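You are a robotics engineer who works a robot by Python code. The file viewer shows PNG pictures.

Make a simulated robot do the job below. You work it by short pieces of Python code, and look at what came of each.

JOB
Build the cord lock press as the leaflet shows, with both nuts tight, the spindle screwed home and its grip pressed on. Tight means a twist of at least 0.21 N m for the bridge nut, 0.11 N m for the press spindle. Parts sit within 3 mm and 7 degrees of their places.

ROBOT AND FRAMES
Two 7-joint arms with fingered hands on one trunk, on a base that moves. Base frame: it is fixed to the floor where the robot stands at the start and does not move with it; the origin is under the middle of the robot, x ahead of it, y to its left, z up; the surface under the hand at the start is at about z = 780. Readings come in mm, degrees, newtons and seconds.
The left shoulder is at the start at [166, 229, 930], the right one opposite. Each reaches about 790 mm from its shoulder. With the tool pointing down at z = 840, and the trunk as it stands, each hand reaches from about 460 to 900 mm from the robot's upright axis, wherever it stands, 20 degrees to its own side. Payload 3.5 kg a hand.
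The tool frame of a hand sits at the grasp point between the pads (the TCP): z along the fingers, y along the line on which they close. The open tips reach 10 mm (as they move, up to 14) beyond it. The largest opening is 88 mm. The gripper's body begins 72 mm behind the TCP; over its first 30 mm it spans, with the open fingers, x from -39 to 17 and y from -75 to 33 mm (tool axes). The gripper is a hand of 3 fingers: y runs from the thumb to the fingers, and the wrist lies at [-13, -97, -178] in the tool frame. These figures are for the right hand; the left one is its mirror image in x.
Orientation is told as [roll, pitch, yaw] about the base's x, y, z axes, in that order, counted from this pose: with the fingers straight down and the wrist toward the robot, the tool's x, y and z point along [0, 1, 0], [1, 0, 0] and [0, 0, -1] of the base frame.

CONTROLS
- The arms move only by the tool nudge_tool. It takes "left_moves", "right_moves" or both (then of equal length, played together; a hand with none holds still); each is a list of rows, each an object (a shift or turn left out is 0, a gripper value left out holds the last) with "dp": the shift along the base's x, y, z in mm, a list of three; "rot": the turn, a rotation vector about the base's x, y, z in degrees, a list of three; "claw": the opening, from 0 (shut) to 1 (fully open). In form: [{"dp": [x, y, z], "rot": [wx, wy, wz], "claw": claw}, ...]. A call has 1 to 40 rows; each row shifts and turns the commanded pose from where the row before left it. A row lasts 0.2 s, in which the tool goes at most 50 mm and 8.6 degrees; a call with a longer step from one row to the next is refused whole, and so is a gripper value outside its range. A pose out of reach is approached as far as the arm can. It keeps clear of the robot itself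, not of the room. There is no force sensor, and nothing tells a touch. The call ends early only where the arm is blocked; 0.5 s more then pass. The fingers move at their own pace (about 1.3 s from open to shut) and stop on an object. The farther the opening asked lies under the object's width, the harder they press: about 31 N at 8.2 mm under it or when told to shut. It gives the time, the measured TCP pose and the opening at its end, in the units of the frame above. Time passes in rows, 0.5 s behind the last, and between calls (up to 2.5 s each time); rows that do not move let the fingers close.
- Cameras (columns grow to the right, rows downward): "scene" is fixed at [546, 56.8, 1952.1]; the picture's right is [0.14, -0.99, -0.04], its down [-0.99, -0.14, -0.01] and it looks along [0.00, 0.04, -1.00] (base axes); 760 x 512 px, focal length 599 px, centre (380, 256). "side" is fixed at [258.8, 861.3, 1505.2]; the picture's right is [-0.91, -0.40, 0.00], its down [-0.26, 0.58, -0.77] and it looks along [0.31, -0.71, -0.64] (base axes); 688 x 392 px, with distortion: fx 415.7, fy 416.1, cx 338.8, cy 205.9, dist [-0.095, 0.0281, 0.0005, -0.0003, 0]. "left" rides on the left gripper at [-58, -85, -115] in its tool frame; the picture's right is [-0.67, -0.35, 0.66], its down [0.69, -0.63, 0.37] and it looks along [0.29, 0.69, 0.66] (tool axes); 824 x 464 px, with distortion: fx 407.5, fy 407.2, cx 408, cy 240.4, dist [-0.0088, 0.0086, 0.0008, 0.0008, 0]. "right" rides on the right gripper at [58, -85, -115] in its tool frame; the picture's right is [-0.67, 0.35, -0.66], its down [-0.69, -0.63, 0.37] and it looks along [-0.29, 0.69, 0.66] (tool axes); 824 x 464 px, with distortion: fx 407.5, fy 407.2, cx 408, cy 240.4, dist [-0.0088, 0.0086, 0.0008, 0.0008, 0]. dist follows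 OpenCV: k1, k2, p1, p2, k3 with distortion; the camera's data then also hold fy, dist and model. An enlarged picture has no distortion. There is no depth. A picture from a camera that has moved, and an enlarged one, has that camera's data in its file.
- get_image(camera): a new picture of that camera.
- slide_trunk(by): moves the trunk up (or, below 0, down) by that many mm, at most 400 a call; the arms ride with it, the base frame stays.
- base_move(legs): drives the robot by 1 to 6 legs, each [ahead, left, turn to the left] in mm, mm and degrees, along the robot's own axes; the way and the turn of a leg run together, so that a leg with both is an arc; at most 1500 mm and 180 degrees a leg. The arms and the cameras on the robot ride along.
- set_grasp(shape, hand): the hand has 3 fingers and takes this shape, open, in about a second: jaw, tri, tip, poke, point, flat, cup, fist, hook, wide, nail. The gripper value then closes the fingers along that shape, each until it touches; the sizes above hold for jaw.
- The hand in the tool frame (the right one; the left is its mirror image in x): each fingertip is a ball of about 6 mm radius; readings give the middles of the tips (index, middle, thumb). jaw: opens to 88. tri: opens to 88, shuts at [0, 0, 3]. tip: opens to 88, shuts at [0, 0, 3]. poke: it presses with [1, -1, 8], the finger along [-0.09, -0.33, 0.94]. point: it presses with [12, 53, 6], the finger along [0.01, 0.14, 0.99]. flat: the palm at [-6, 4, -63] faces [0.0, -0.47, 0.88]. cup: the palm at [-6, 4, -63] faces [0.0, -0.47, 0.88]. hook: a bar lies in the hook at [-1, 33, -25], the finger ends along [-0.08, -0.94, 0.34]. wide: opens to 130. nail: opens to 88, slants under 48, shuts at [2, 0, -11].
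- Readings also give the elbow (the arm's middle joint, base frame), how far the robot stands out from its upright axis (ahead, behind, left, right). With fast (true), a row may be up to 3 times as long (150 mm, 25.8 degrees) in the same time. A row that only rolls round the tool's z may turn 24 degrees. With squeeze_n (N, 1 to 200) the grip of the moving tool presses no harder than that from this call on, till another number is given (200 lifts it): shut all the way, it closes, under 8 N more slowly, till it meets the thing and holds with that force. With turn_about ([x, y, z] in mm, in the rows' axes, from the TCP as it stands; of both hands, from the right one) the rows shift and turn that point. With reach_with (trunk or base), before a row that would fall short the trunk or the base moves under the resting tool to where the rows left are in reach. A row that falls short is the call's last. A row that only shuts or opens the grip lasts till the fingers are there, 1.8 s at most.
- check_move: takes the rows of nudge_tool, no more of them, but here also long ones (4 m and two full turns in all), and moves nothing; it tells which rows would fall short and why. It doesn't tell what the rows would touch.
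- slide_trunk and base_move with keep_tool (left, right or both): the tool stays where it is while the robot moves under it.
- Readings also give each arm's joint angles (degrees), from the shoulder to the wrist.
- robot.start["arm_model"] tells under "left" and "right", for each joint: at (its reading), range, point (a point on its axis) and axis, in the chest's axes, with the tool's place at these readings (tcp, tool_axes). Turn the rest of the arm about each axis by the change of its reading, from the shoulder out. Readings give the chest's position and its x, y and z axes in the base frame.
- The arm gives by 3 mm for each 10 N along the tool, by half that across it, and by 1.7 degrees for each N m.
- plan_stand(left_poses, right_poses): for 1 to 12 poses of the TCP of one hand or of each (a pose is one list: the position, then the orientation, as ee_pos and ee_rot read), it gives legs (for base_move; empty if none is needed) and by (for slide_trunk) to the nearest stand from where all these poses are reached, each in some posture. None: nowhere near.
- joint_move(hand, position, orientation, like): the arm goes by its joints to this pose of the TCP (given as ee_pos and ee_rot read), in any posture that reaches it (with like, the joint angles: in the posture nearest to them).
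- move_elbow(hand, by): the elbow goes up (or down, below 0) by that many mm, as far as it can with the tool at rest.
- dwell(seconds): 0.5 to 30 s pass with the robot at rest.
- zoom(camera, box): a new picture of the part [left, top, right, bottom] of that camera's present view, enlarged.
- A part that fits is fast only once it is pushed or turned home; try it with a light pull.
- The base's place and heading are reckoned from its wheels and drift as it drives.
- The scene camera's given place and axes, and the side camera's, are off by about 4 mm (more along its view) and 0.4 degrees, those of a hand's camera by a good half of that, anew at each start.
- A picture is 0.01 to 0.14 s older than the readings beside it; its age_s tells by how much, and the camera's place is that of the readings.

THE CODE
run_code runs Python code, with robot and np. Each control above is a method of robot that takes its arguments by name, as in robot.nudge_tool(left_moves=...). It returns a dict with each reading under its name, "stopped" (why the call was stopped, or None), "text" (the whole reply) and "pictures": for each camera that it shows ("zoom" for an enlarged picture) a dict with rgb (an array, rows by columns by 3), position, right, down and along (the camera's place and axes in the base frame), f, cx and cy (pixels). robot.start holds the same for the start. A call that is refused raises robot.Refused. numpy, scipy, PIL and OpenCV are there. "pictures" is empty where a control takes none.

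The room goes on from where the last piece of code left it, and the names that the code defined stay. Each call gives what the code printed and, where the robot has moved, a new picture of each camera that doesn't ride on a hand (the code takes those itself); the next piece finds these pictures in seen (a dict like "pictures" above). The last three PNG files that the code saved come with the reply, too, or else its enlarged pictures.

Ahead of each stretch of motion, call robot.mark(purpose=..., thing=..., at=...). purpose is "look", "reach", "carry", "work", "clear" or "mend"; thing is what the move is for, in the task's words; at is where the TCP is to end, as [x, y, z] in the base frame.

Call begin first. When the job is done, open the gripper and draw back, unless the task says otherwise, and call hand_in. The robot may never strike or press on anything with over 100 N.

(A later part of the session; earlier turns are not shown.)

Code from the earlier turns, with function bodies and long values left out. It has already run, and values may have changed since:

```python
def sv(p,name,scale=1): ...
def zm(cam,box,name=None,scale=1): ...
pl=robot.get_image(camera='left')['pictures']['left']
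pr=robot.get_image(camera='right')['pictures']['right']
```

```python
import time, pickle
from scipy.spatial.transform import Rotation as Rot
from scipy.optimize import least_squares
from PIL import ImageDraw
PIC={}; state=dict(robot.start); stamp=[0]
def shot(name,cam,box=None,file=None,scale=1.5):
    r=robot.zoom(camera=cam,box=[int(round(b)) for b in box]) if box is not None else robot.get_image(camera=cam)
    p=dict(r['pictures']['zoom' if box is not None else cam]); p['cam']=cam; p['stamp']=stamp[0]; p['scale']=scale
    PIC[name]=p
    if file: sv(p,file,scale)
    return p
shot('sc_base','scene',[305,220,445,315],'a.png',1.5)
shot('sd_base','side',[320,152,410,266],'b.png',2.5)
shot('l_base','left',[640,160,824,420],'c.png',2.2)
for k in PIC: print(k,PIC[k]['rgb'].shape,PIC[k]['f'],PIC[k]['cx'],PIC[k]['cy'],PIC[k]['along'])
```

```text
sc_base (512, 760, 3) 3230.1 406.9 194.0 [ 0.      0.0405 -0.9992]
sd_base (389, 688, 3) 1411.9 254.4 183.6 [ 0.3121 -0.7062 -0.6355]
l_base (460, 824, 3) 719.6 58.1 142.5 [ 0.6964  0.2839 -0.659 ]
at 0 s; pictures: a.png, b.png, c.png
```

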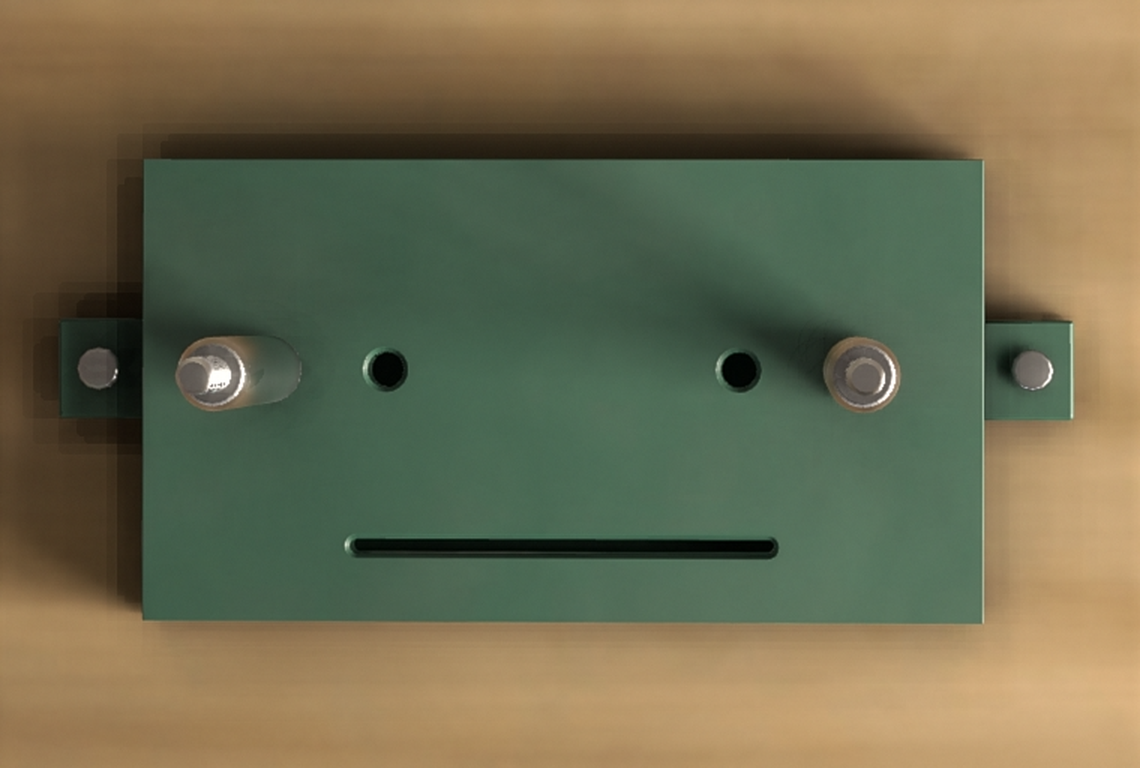

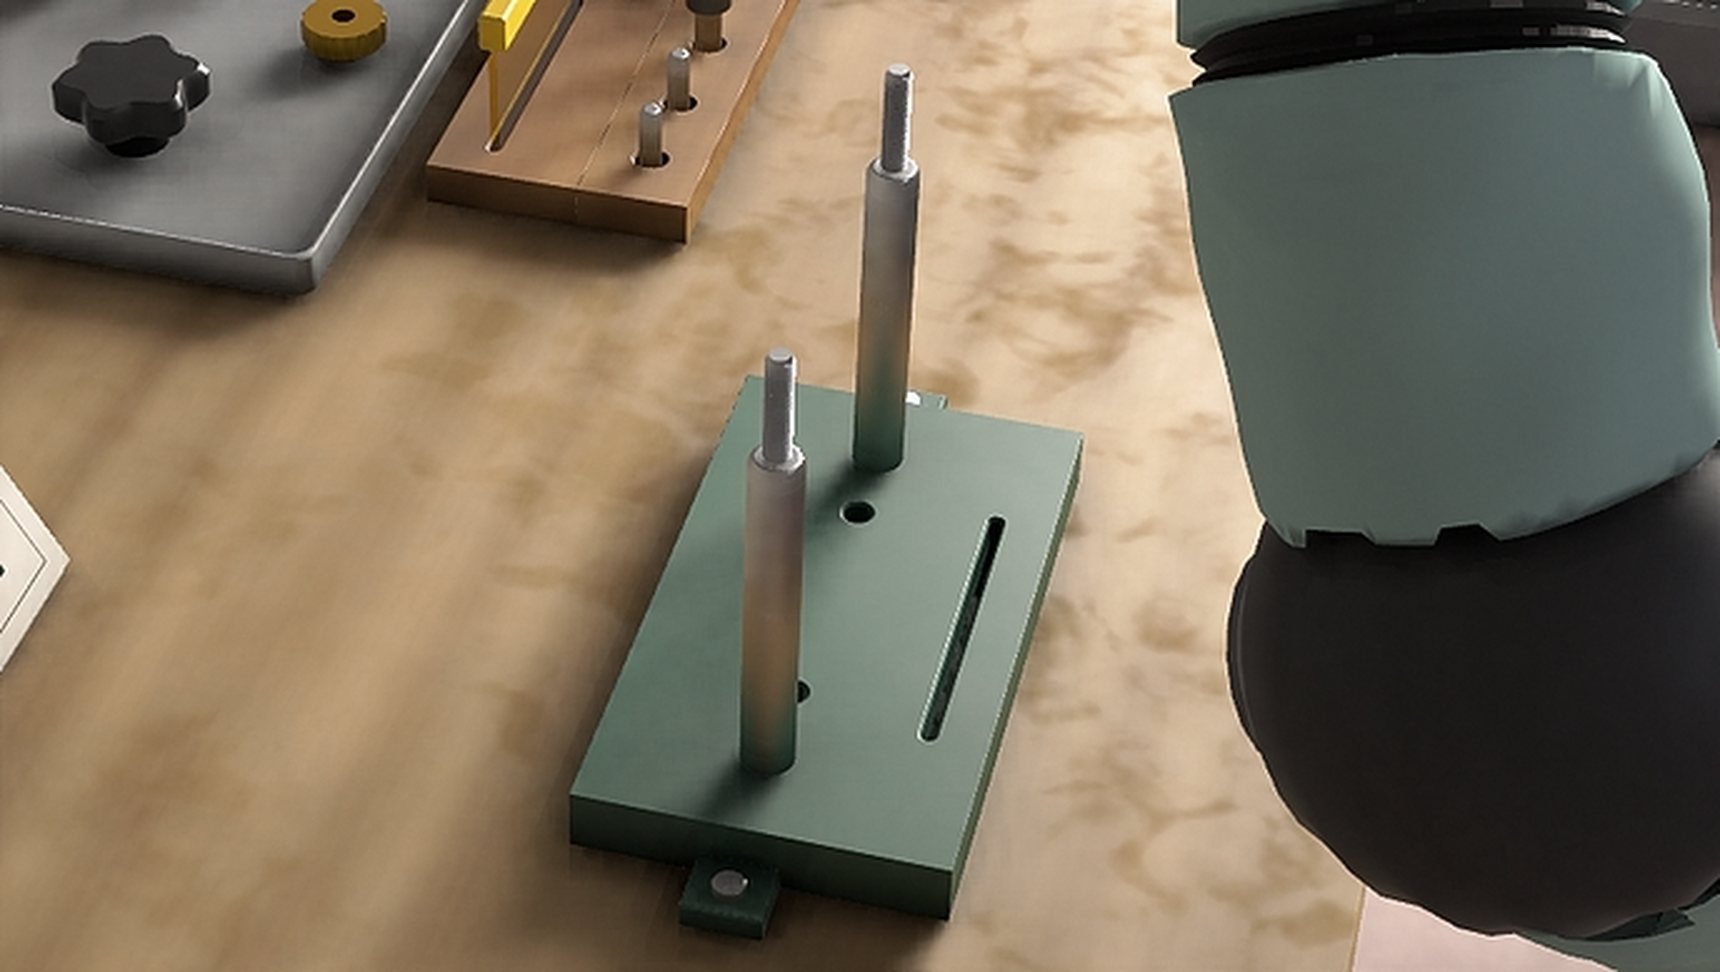

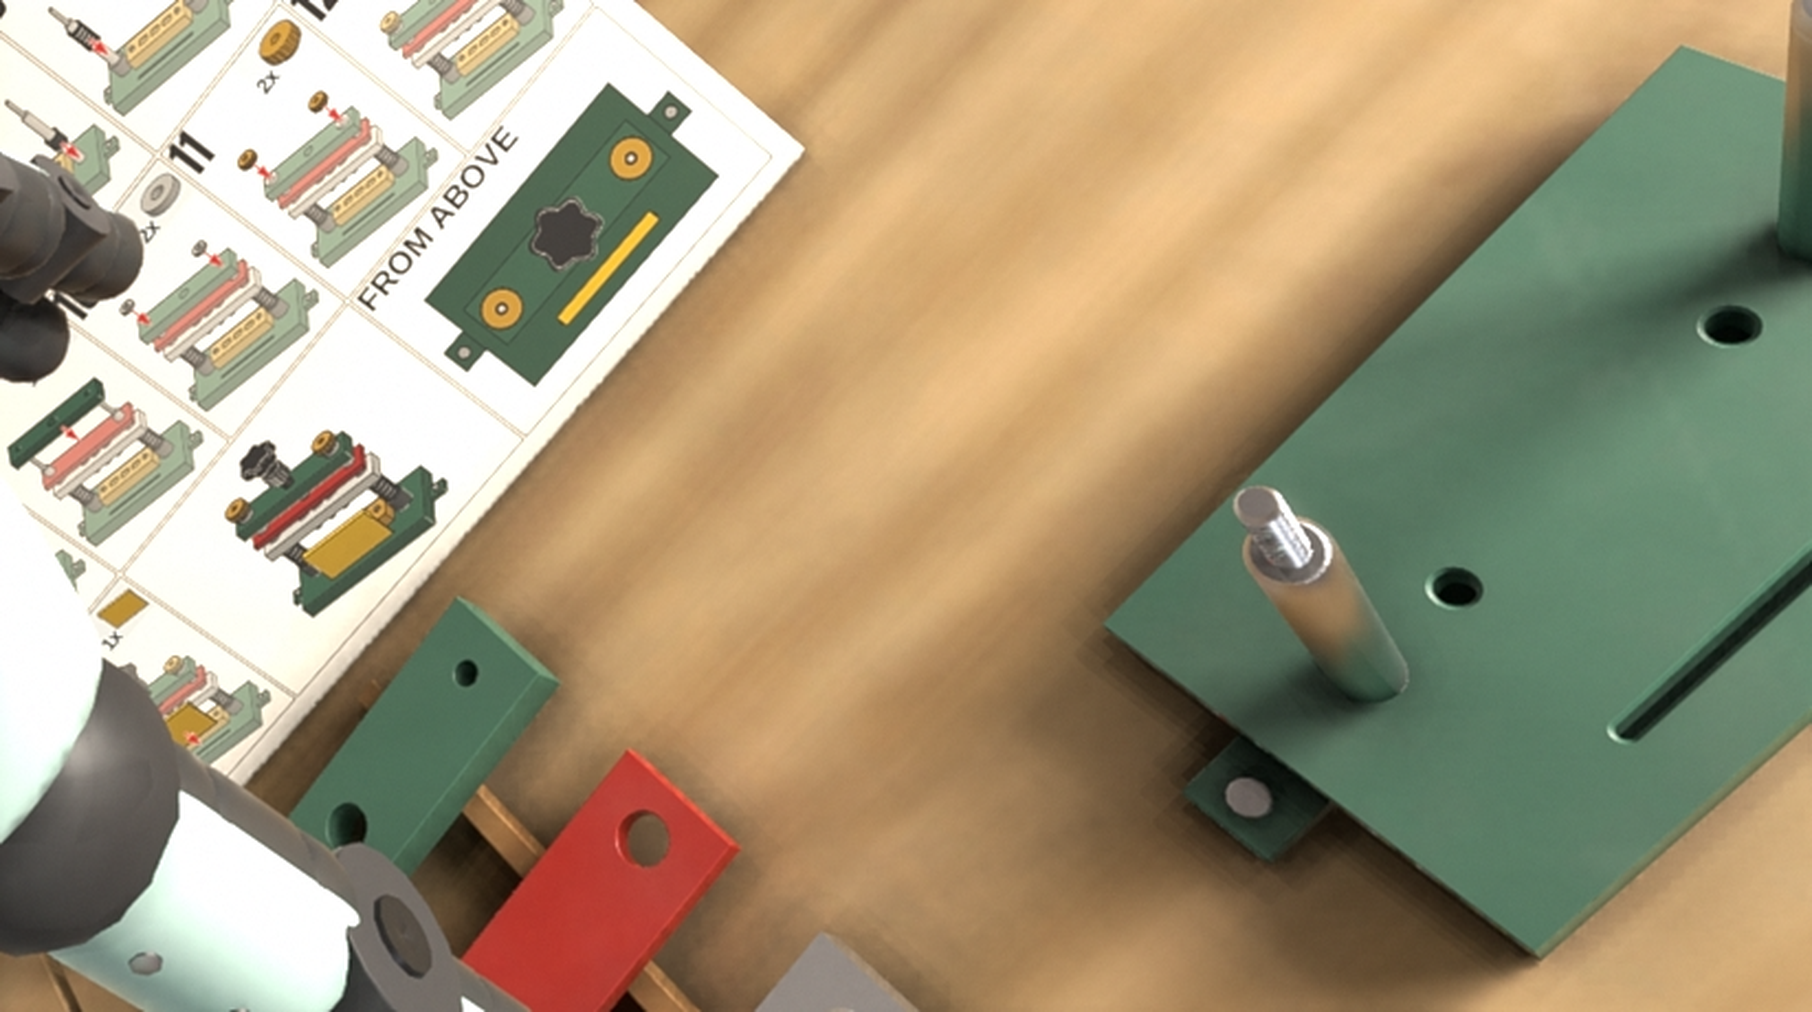

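```python
OBS=[]
def ob(pic,sig=1.5,**pts):
    s=PIC[pic]['scale']
    for k,(u,v) in pts.items():
        OBS[:]=[o for o in OBS if not(o[0]==pic and o[1]==k)]
        OBS.append((pic,k,u/s,v/s,sig/s))
ob('sc_base',bFL=(144.5,159),bFR=(984,159.5),bNL=(143,619.5),bNR=(984,623.5),hL=(384.5,369),hR=(738,370.5),sL=(194,375),sR=(864,377),gL=(97,368),shL=(214,374),shR=(862,375))
ob('sd_base',2,bFL=(570,794),bNL=(951,871),bNR=(1083,433),bFR=(749,376),hR=(857,512),sL=(780,355),sR=(898,69),gL=(729,882),shL=(776,456),shR=(893,168))
ob('l_base',2,bFL=(1105,626),bFR=(1681,45),bNL=(1538,954),hL=(1454,587),hR=(1730,325),sL=(1258,507),gL=(1248,797),shL=(1288,549))
shot('r_hold','right',[90,150,350,330],'a.png',2)
shot('r_tray','right',[110,50,390,270],'b.png',2)
shot('l_tray','left',[560,0,824,130],'c.png',2)
```

```text
at 0 s; pictures: a.png, b.png, c.png
```

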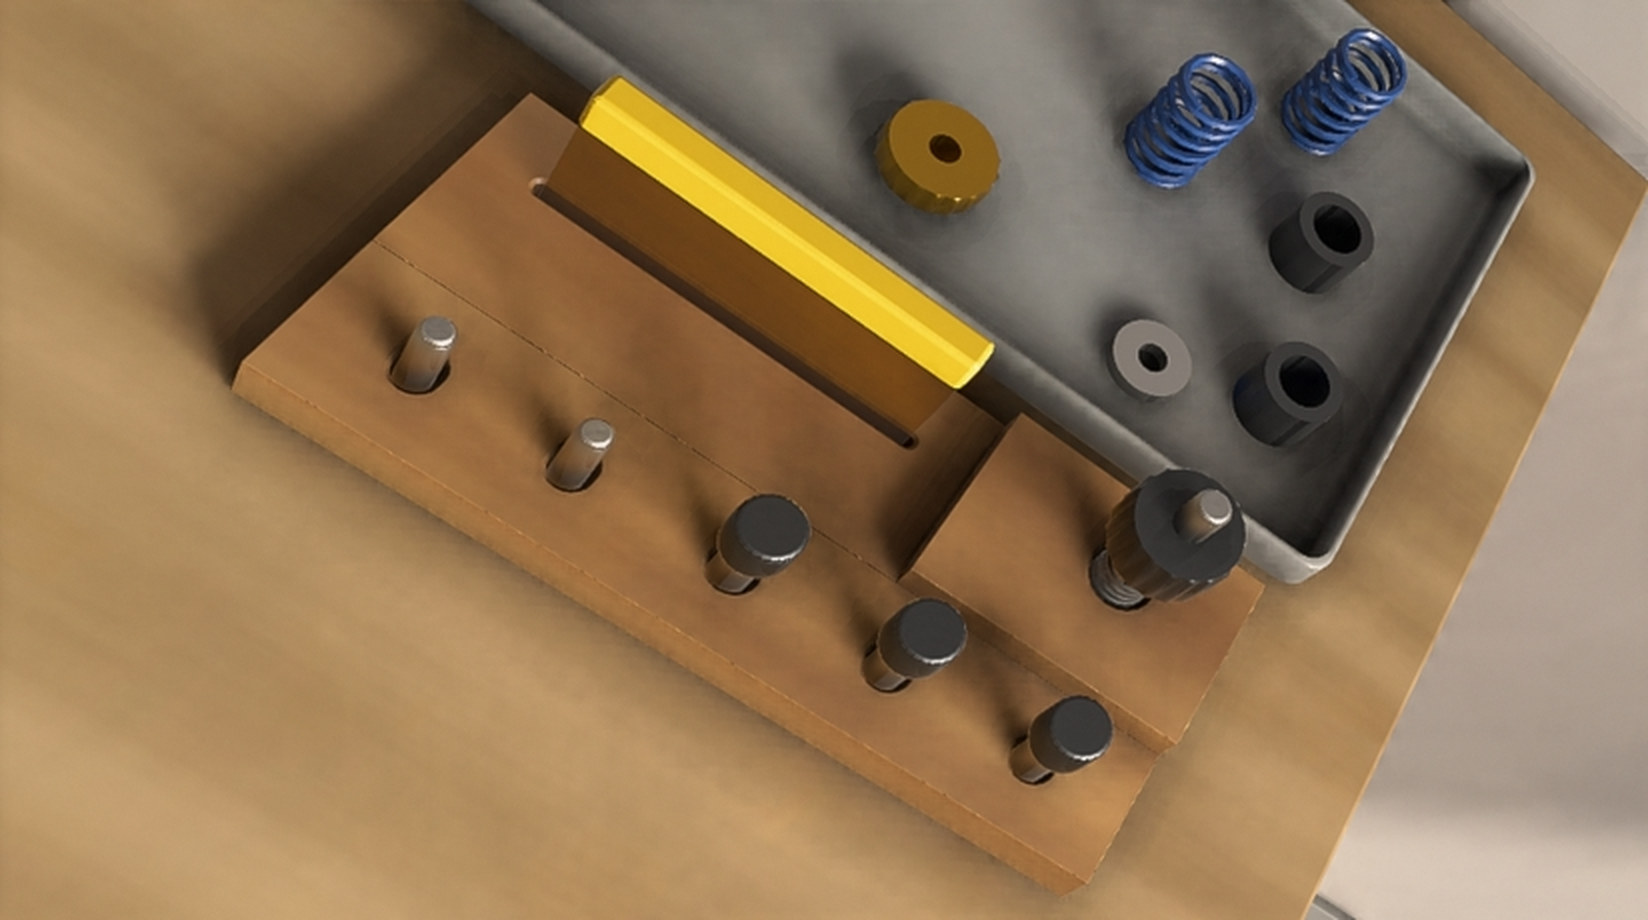

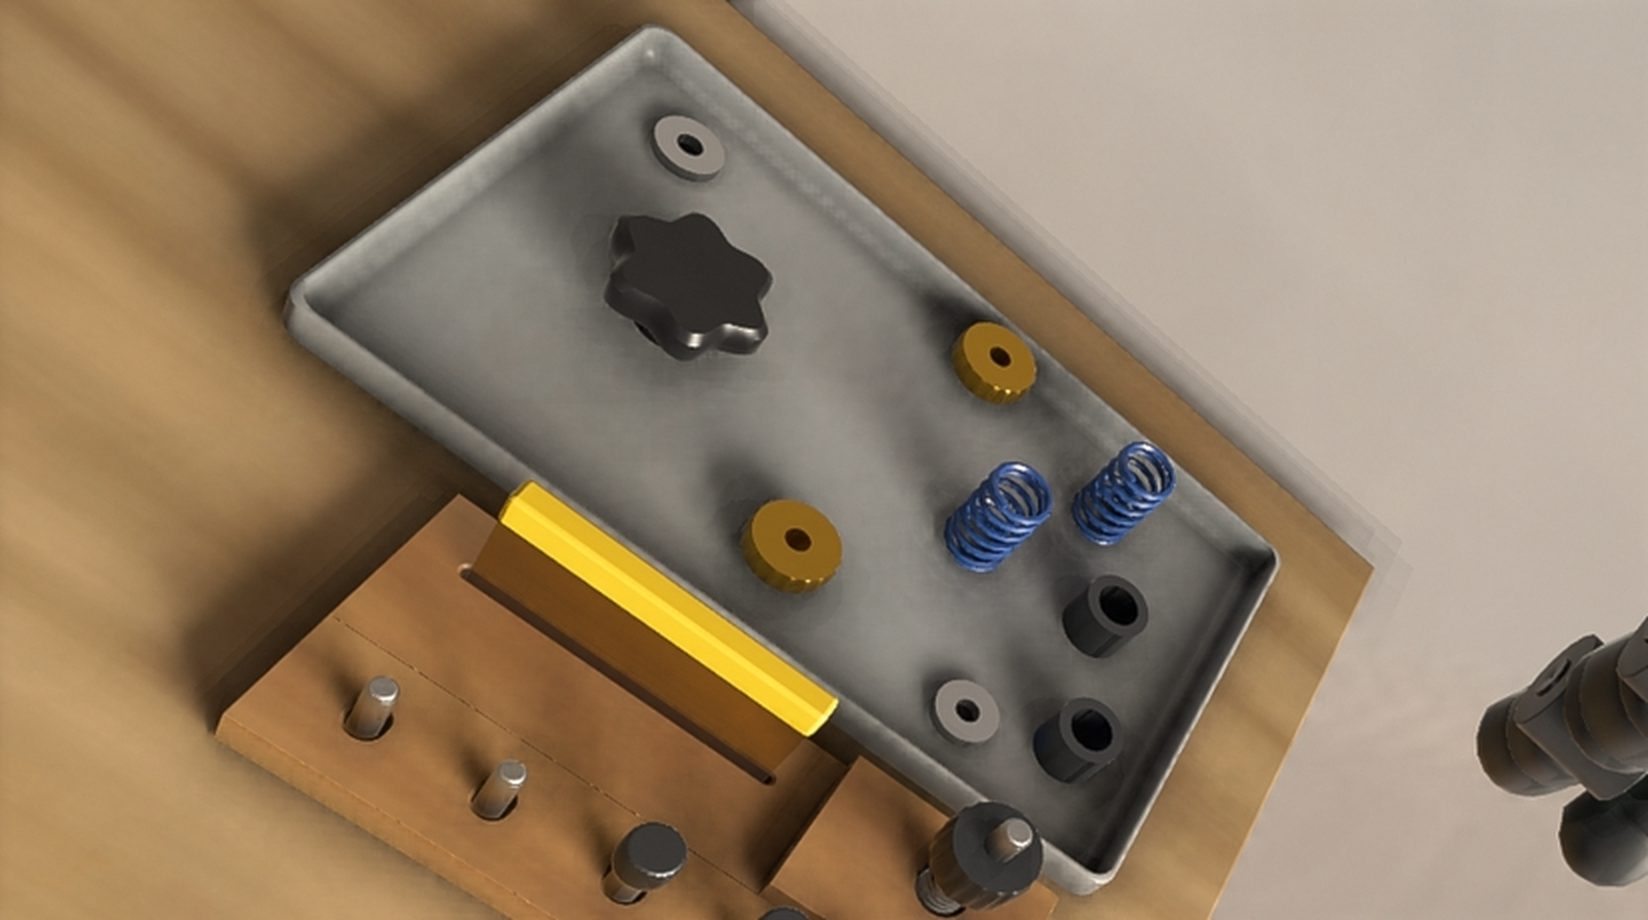

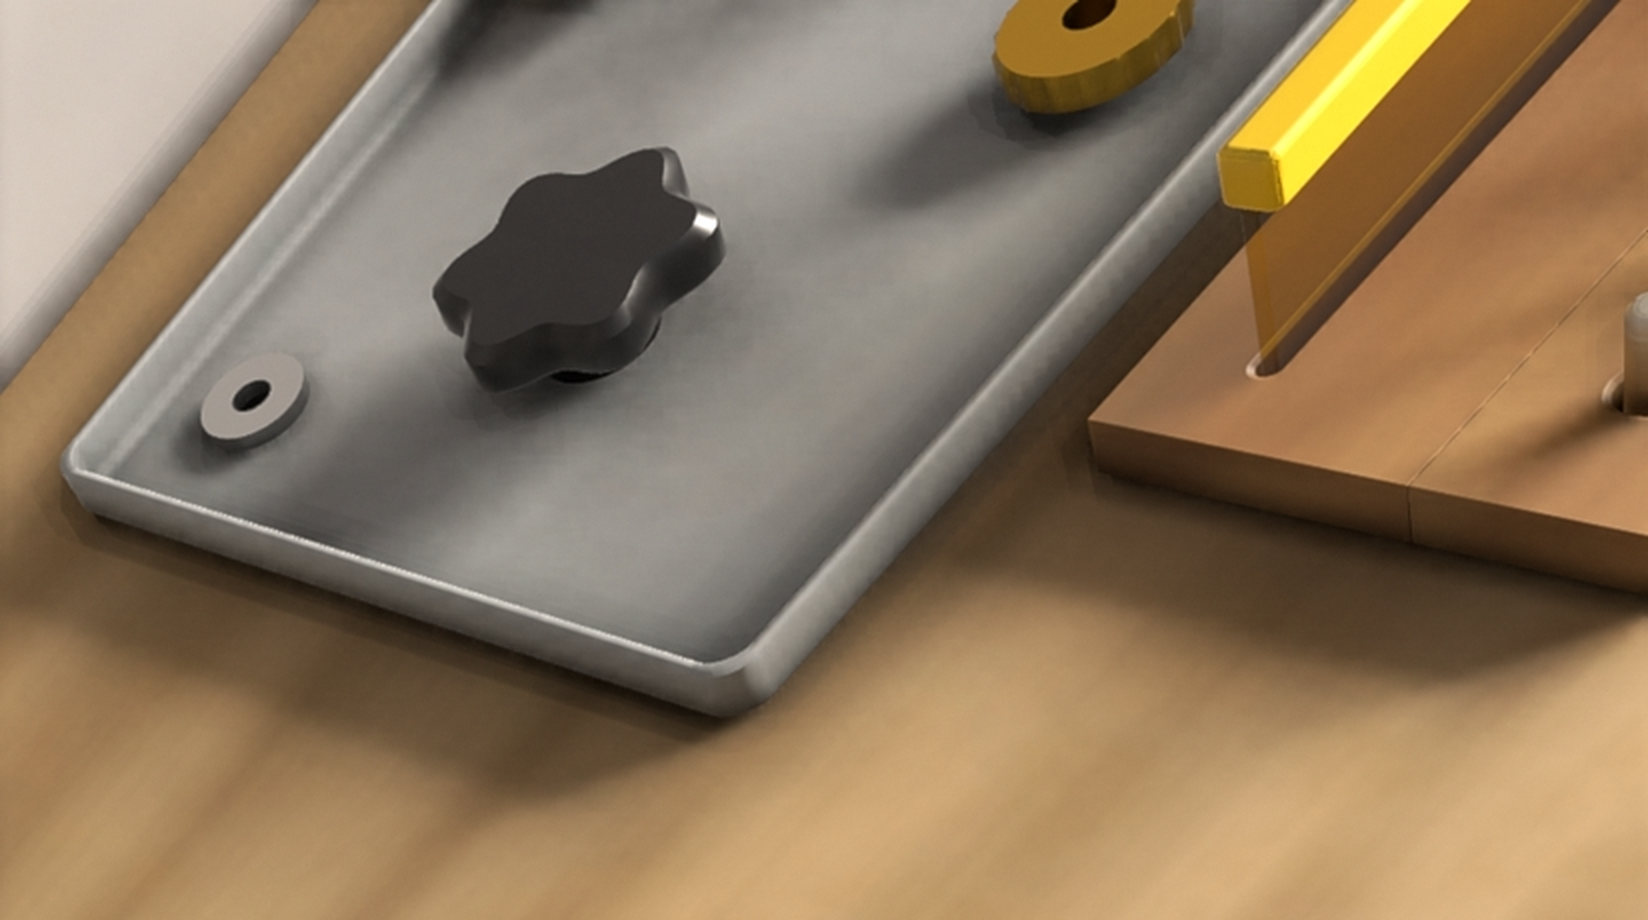

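```python
shot('sc_tray','scene',[430,48,610,168],'a.png',2)
shot('sc_hold','scene',[465,150,595,235],'b.png',2)
shot('sd_tray','side',[238,114,365,186],'c.png',2.5)
```

```text
at 0 s; pictures: a.png, b.png, c.png
```

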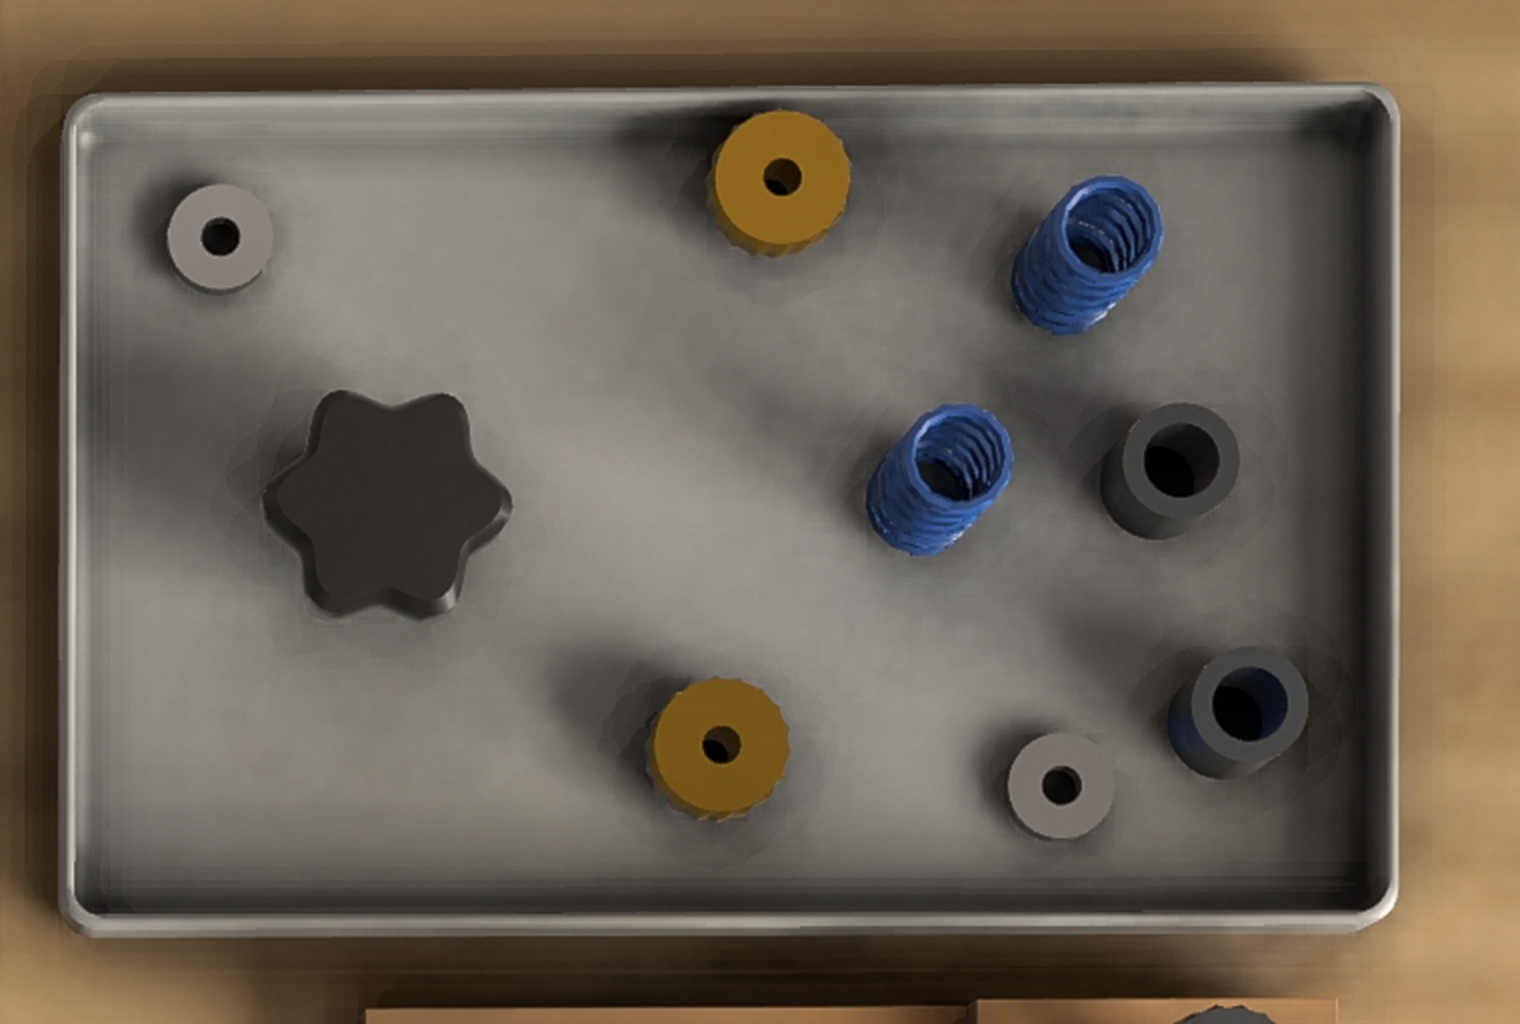

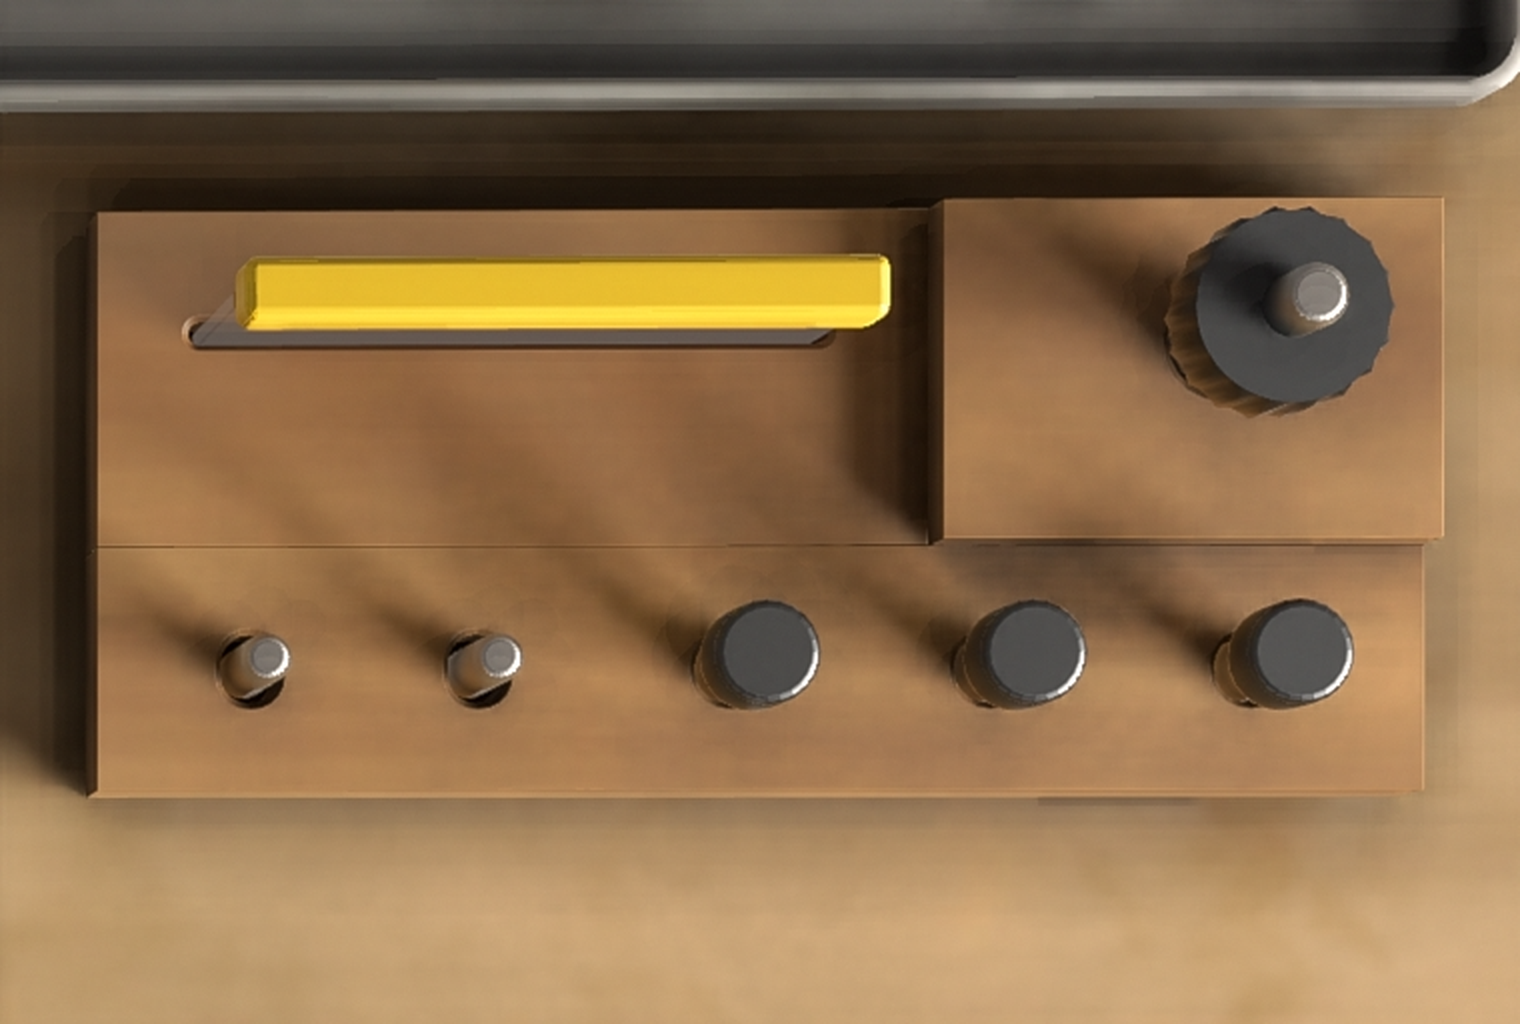

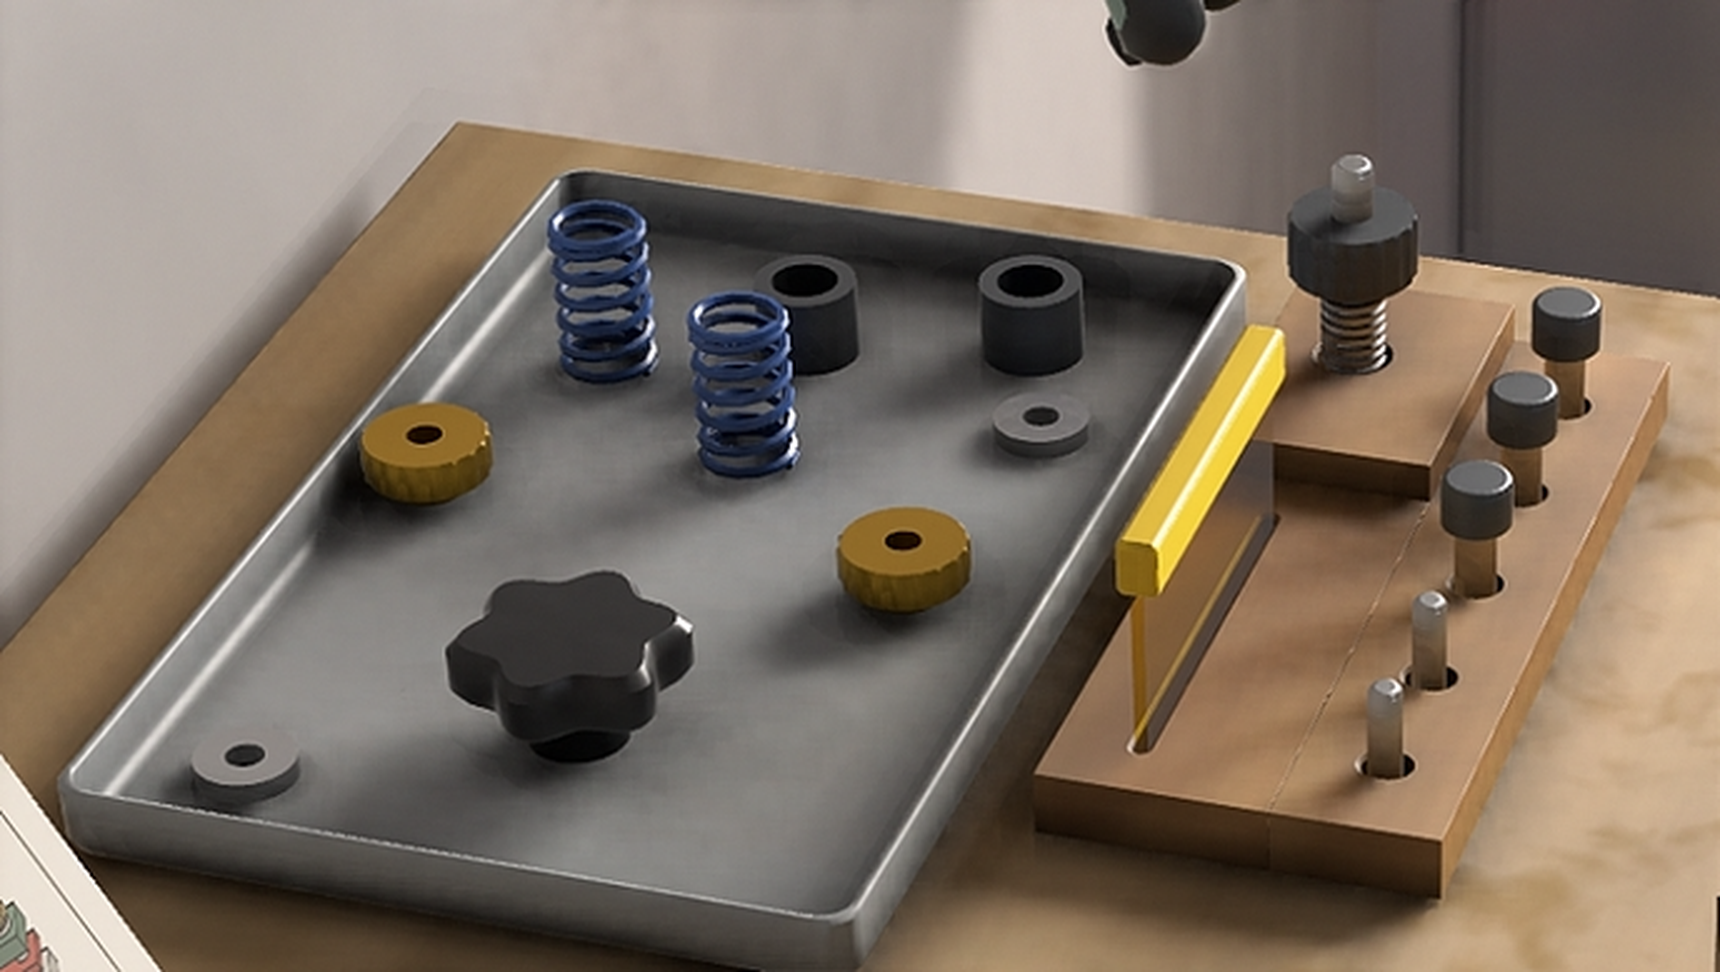

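```python
ob('r_hold',2,d1=(438,330),d2=(596,433),p1=(771,525),p2=(933,629),p3=(1081,727),spT=(1214,506),n1=(945,148),w1=(1152,357),c1=(1304,381),c2=(1336,228),sp1=(1219,91),sp2=(1373,64),oFL=(531,93),oNL=(243,361),oNR=(1088,882))
ob('r_tray',2,w2=(690,146),n2=(1000,357),n1=(797,540),w1=(967,711))
ob('l_tray',2,w2=(251,395),n1=(1089,10),oFL=(1090,420))
ob('sc_tray',2,w2=(220,236),n2=(782,176),n1=(721,744),w1=(1061,785),c1=(1250,704),c2=(1181,459),sp1=(962,455),sp2=(1113,226),grip=(390,497))
ob('sc_hold',2,d1=(268,657),d2=(500,656),p1=(769,647),p2=(1035,647),p3=(1304,647),spT=(1321,291),oFL=(97,212),oNL=(97,791),oNR=(1424,789))
ob('sd_tray',2.5,w2=(245,754),n2=(424,434),n1=(902,540),w1=(1040,415),c1=(1031,280),c2=(805,280),sp1=(739,317),sp2=(598,226),d1=(1386,687),d2=(1431,600),p1=(1478,479),p2=(1523,389),p3=(1566,305),spT=(1353,164),oFL=(1035,773),oNL=(1441,841),oNR=(1669,363),grip=(568,628))
shot('sc_rack','scene',[150,150,300,325],'a.png',2)
shot('sd_rack','side',[210,262,385,360],'b.png',2.5)
shot('l_rack','left',[430,300,700,464],'c.png',2)
```

```text
at 0 s; pictures: a.png, b.png, c.png
```

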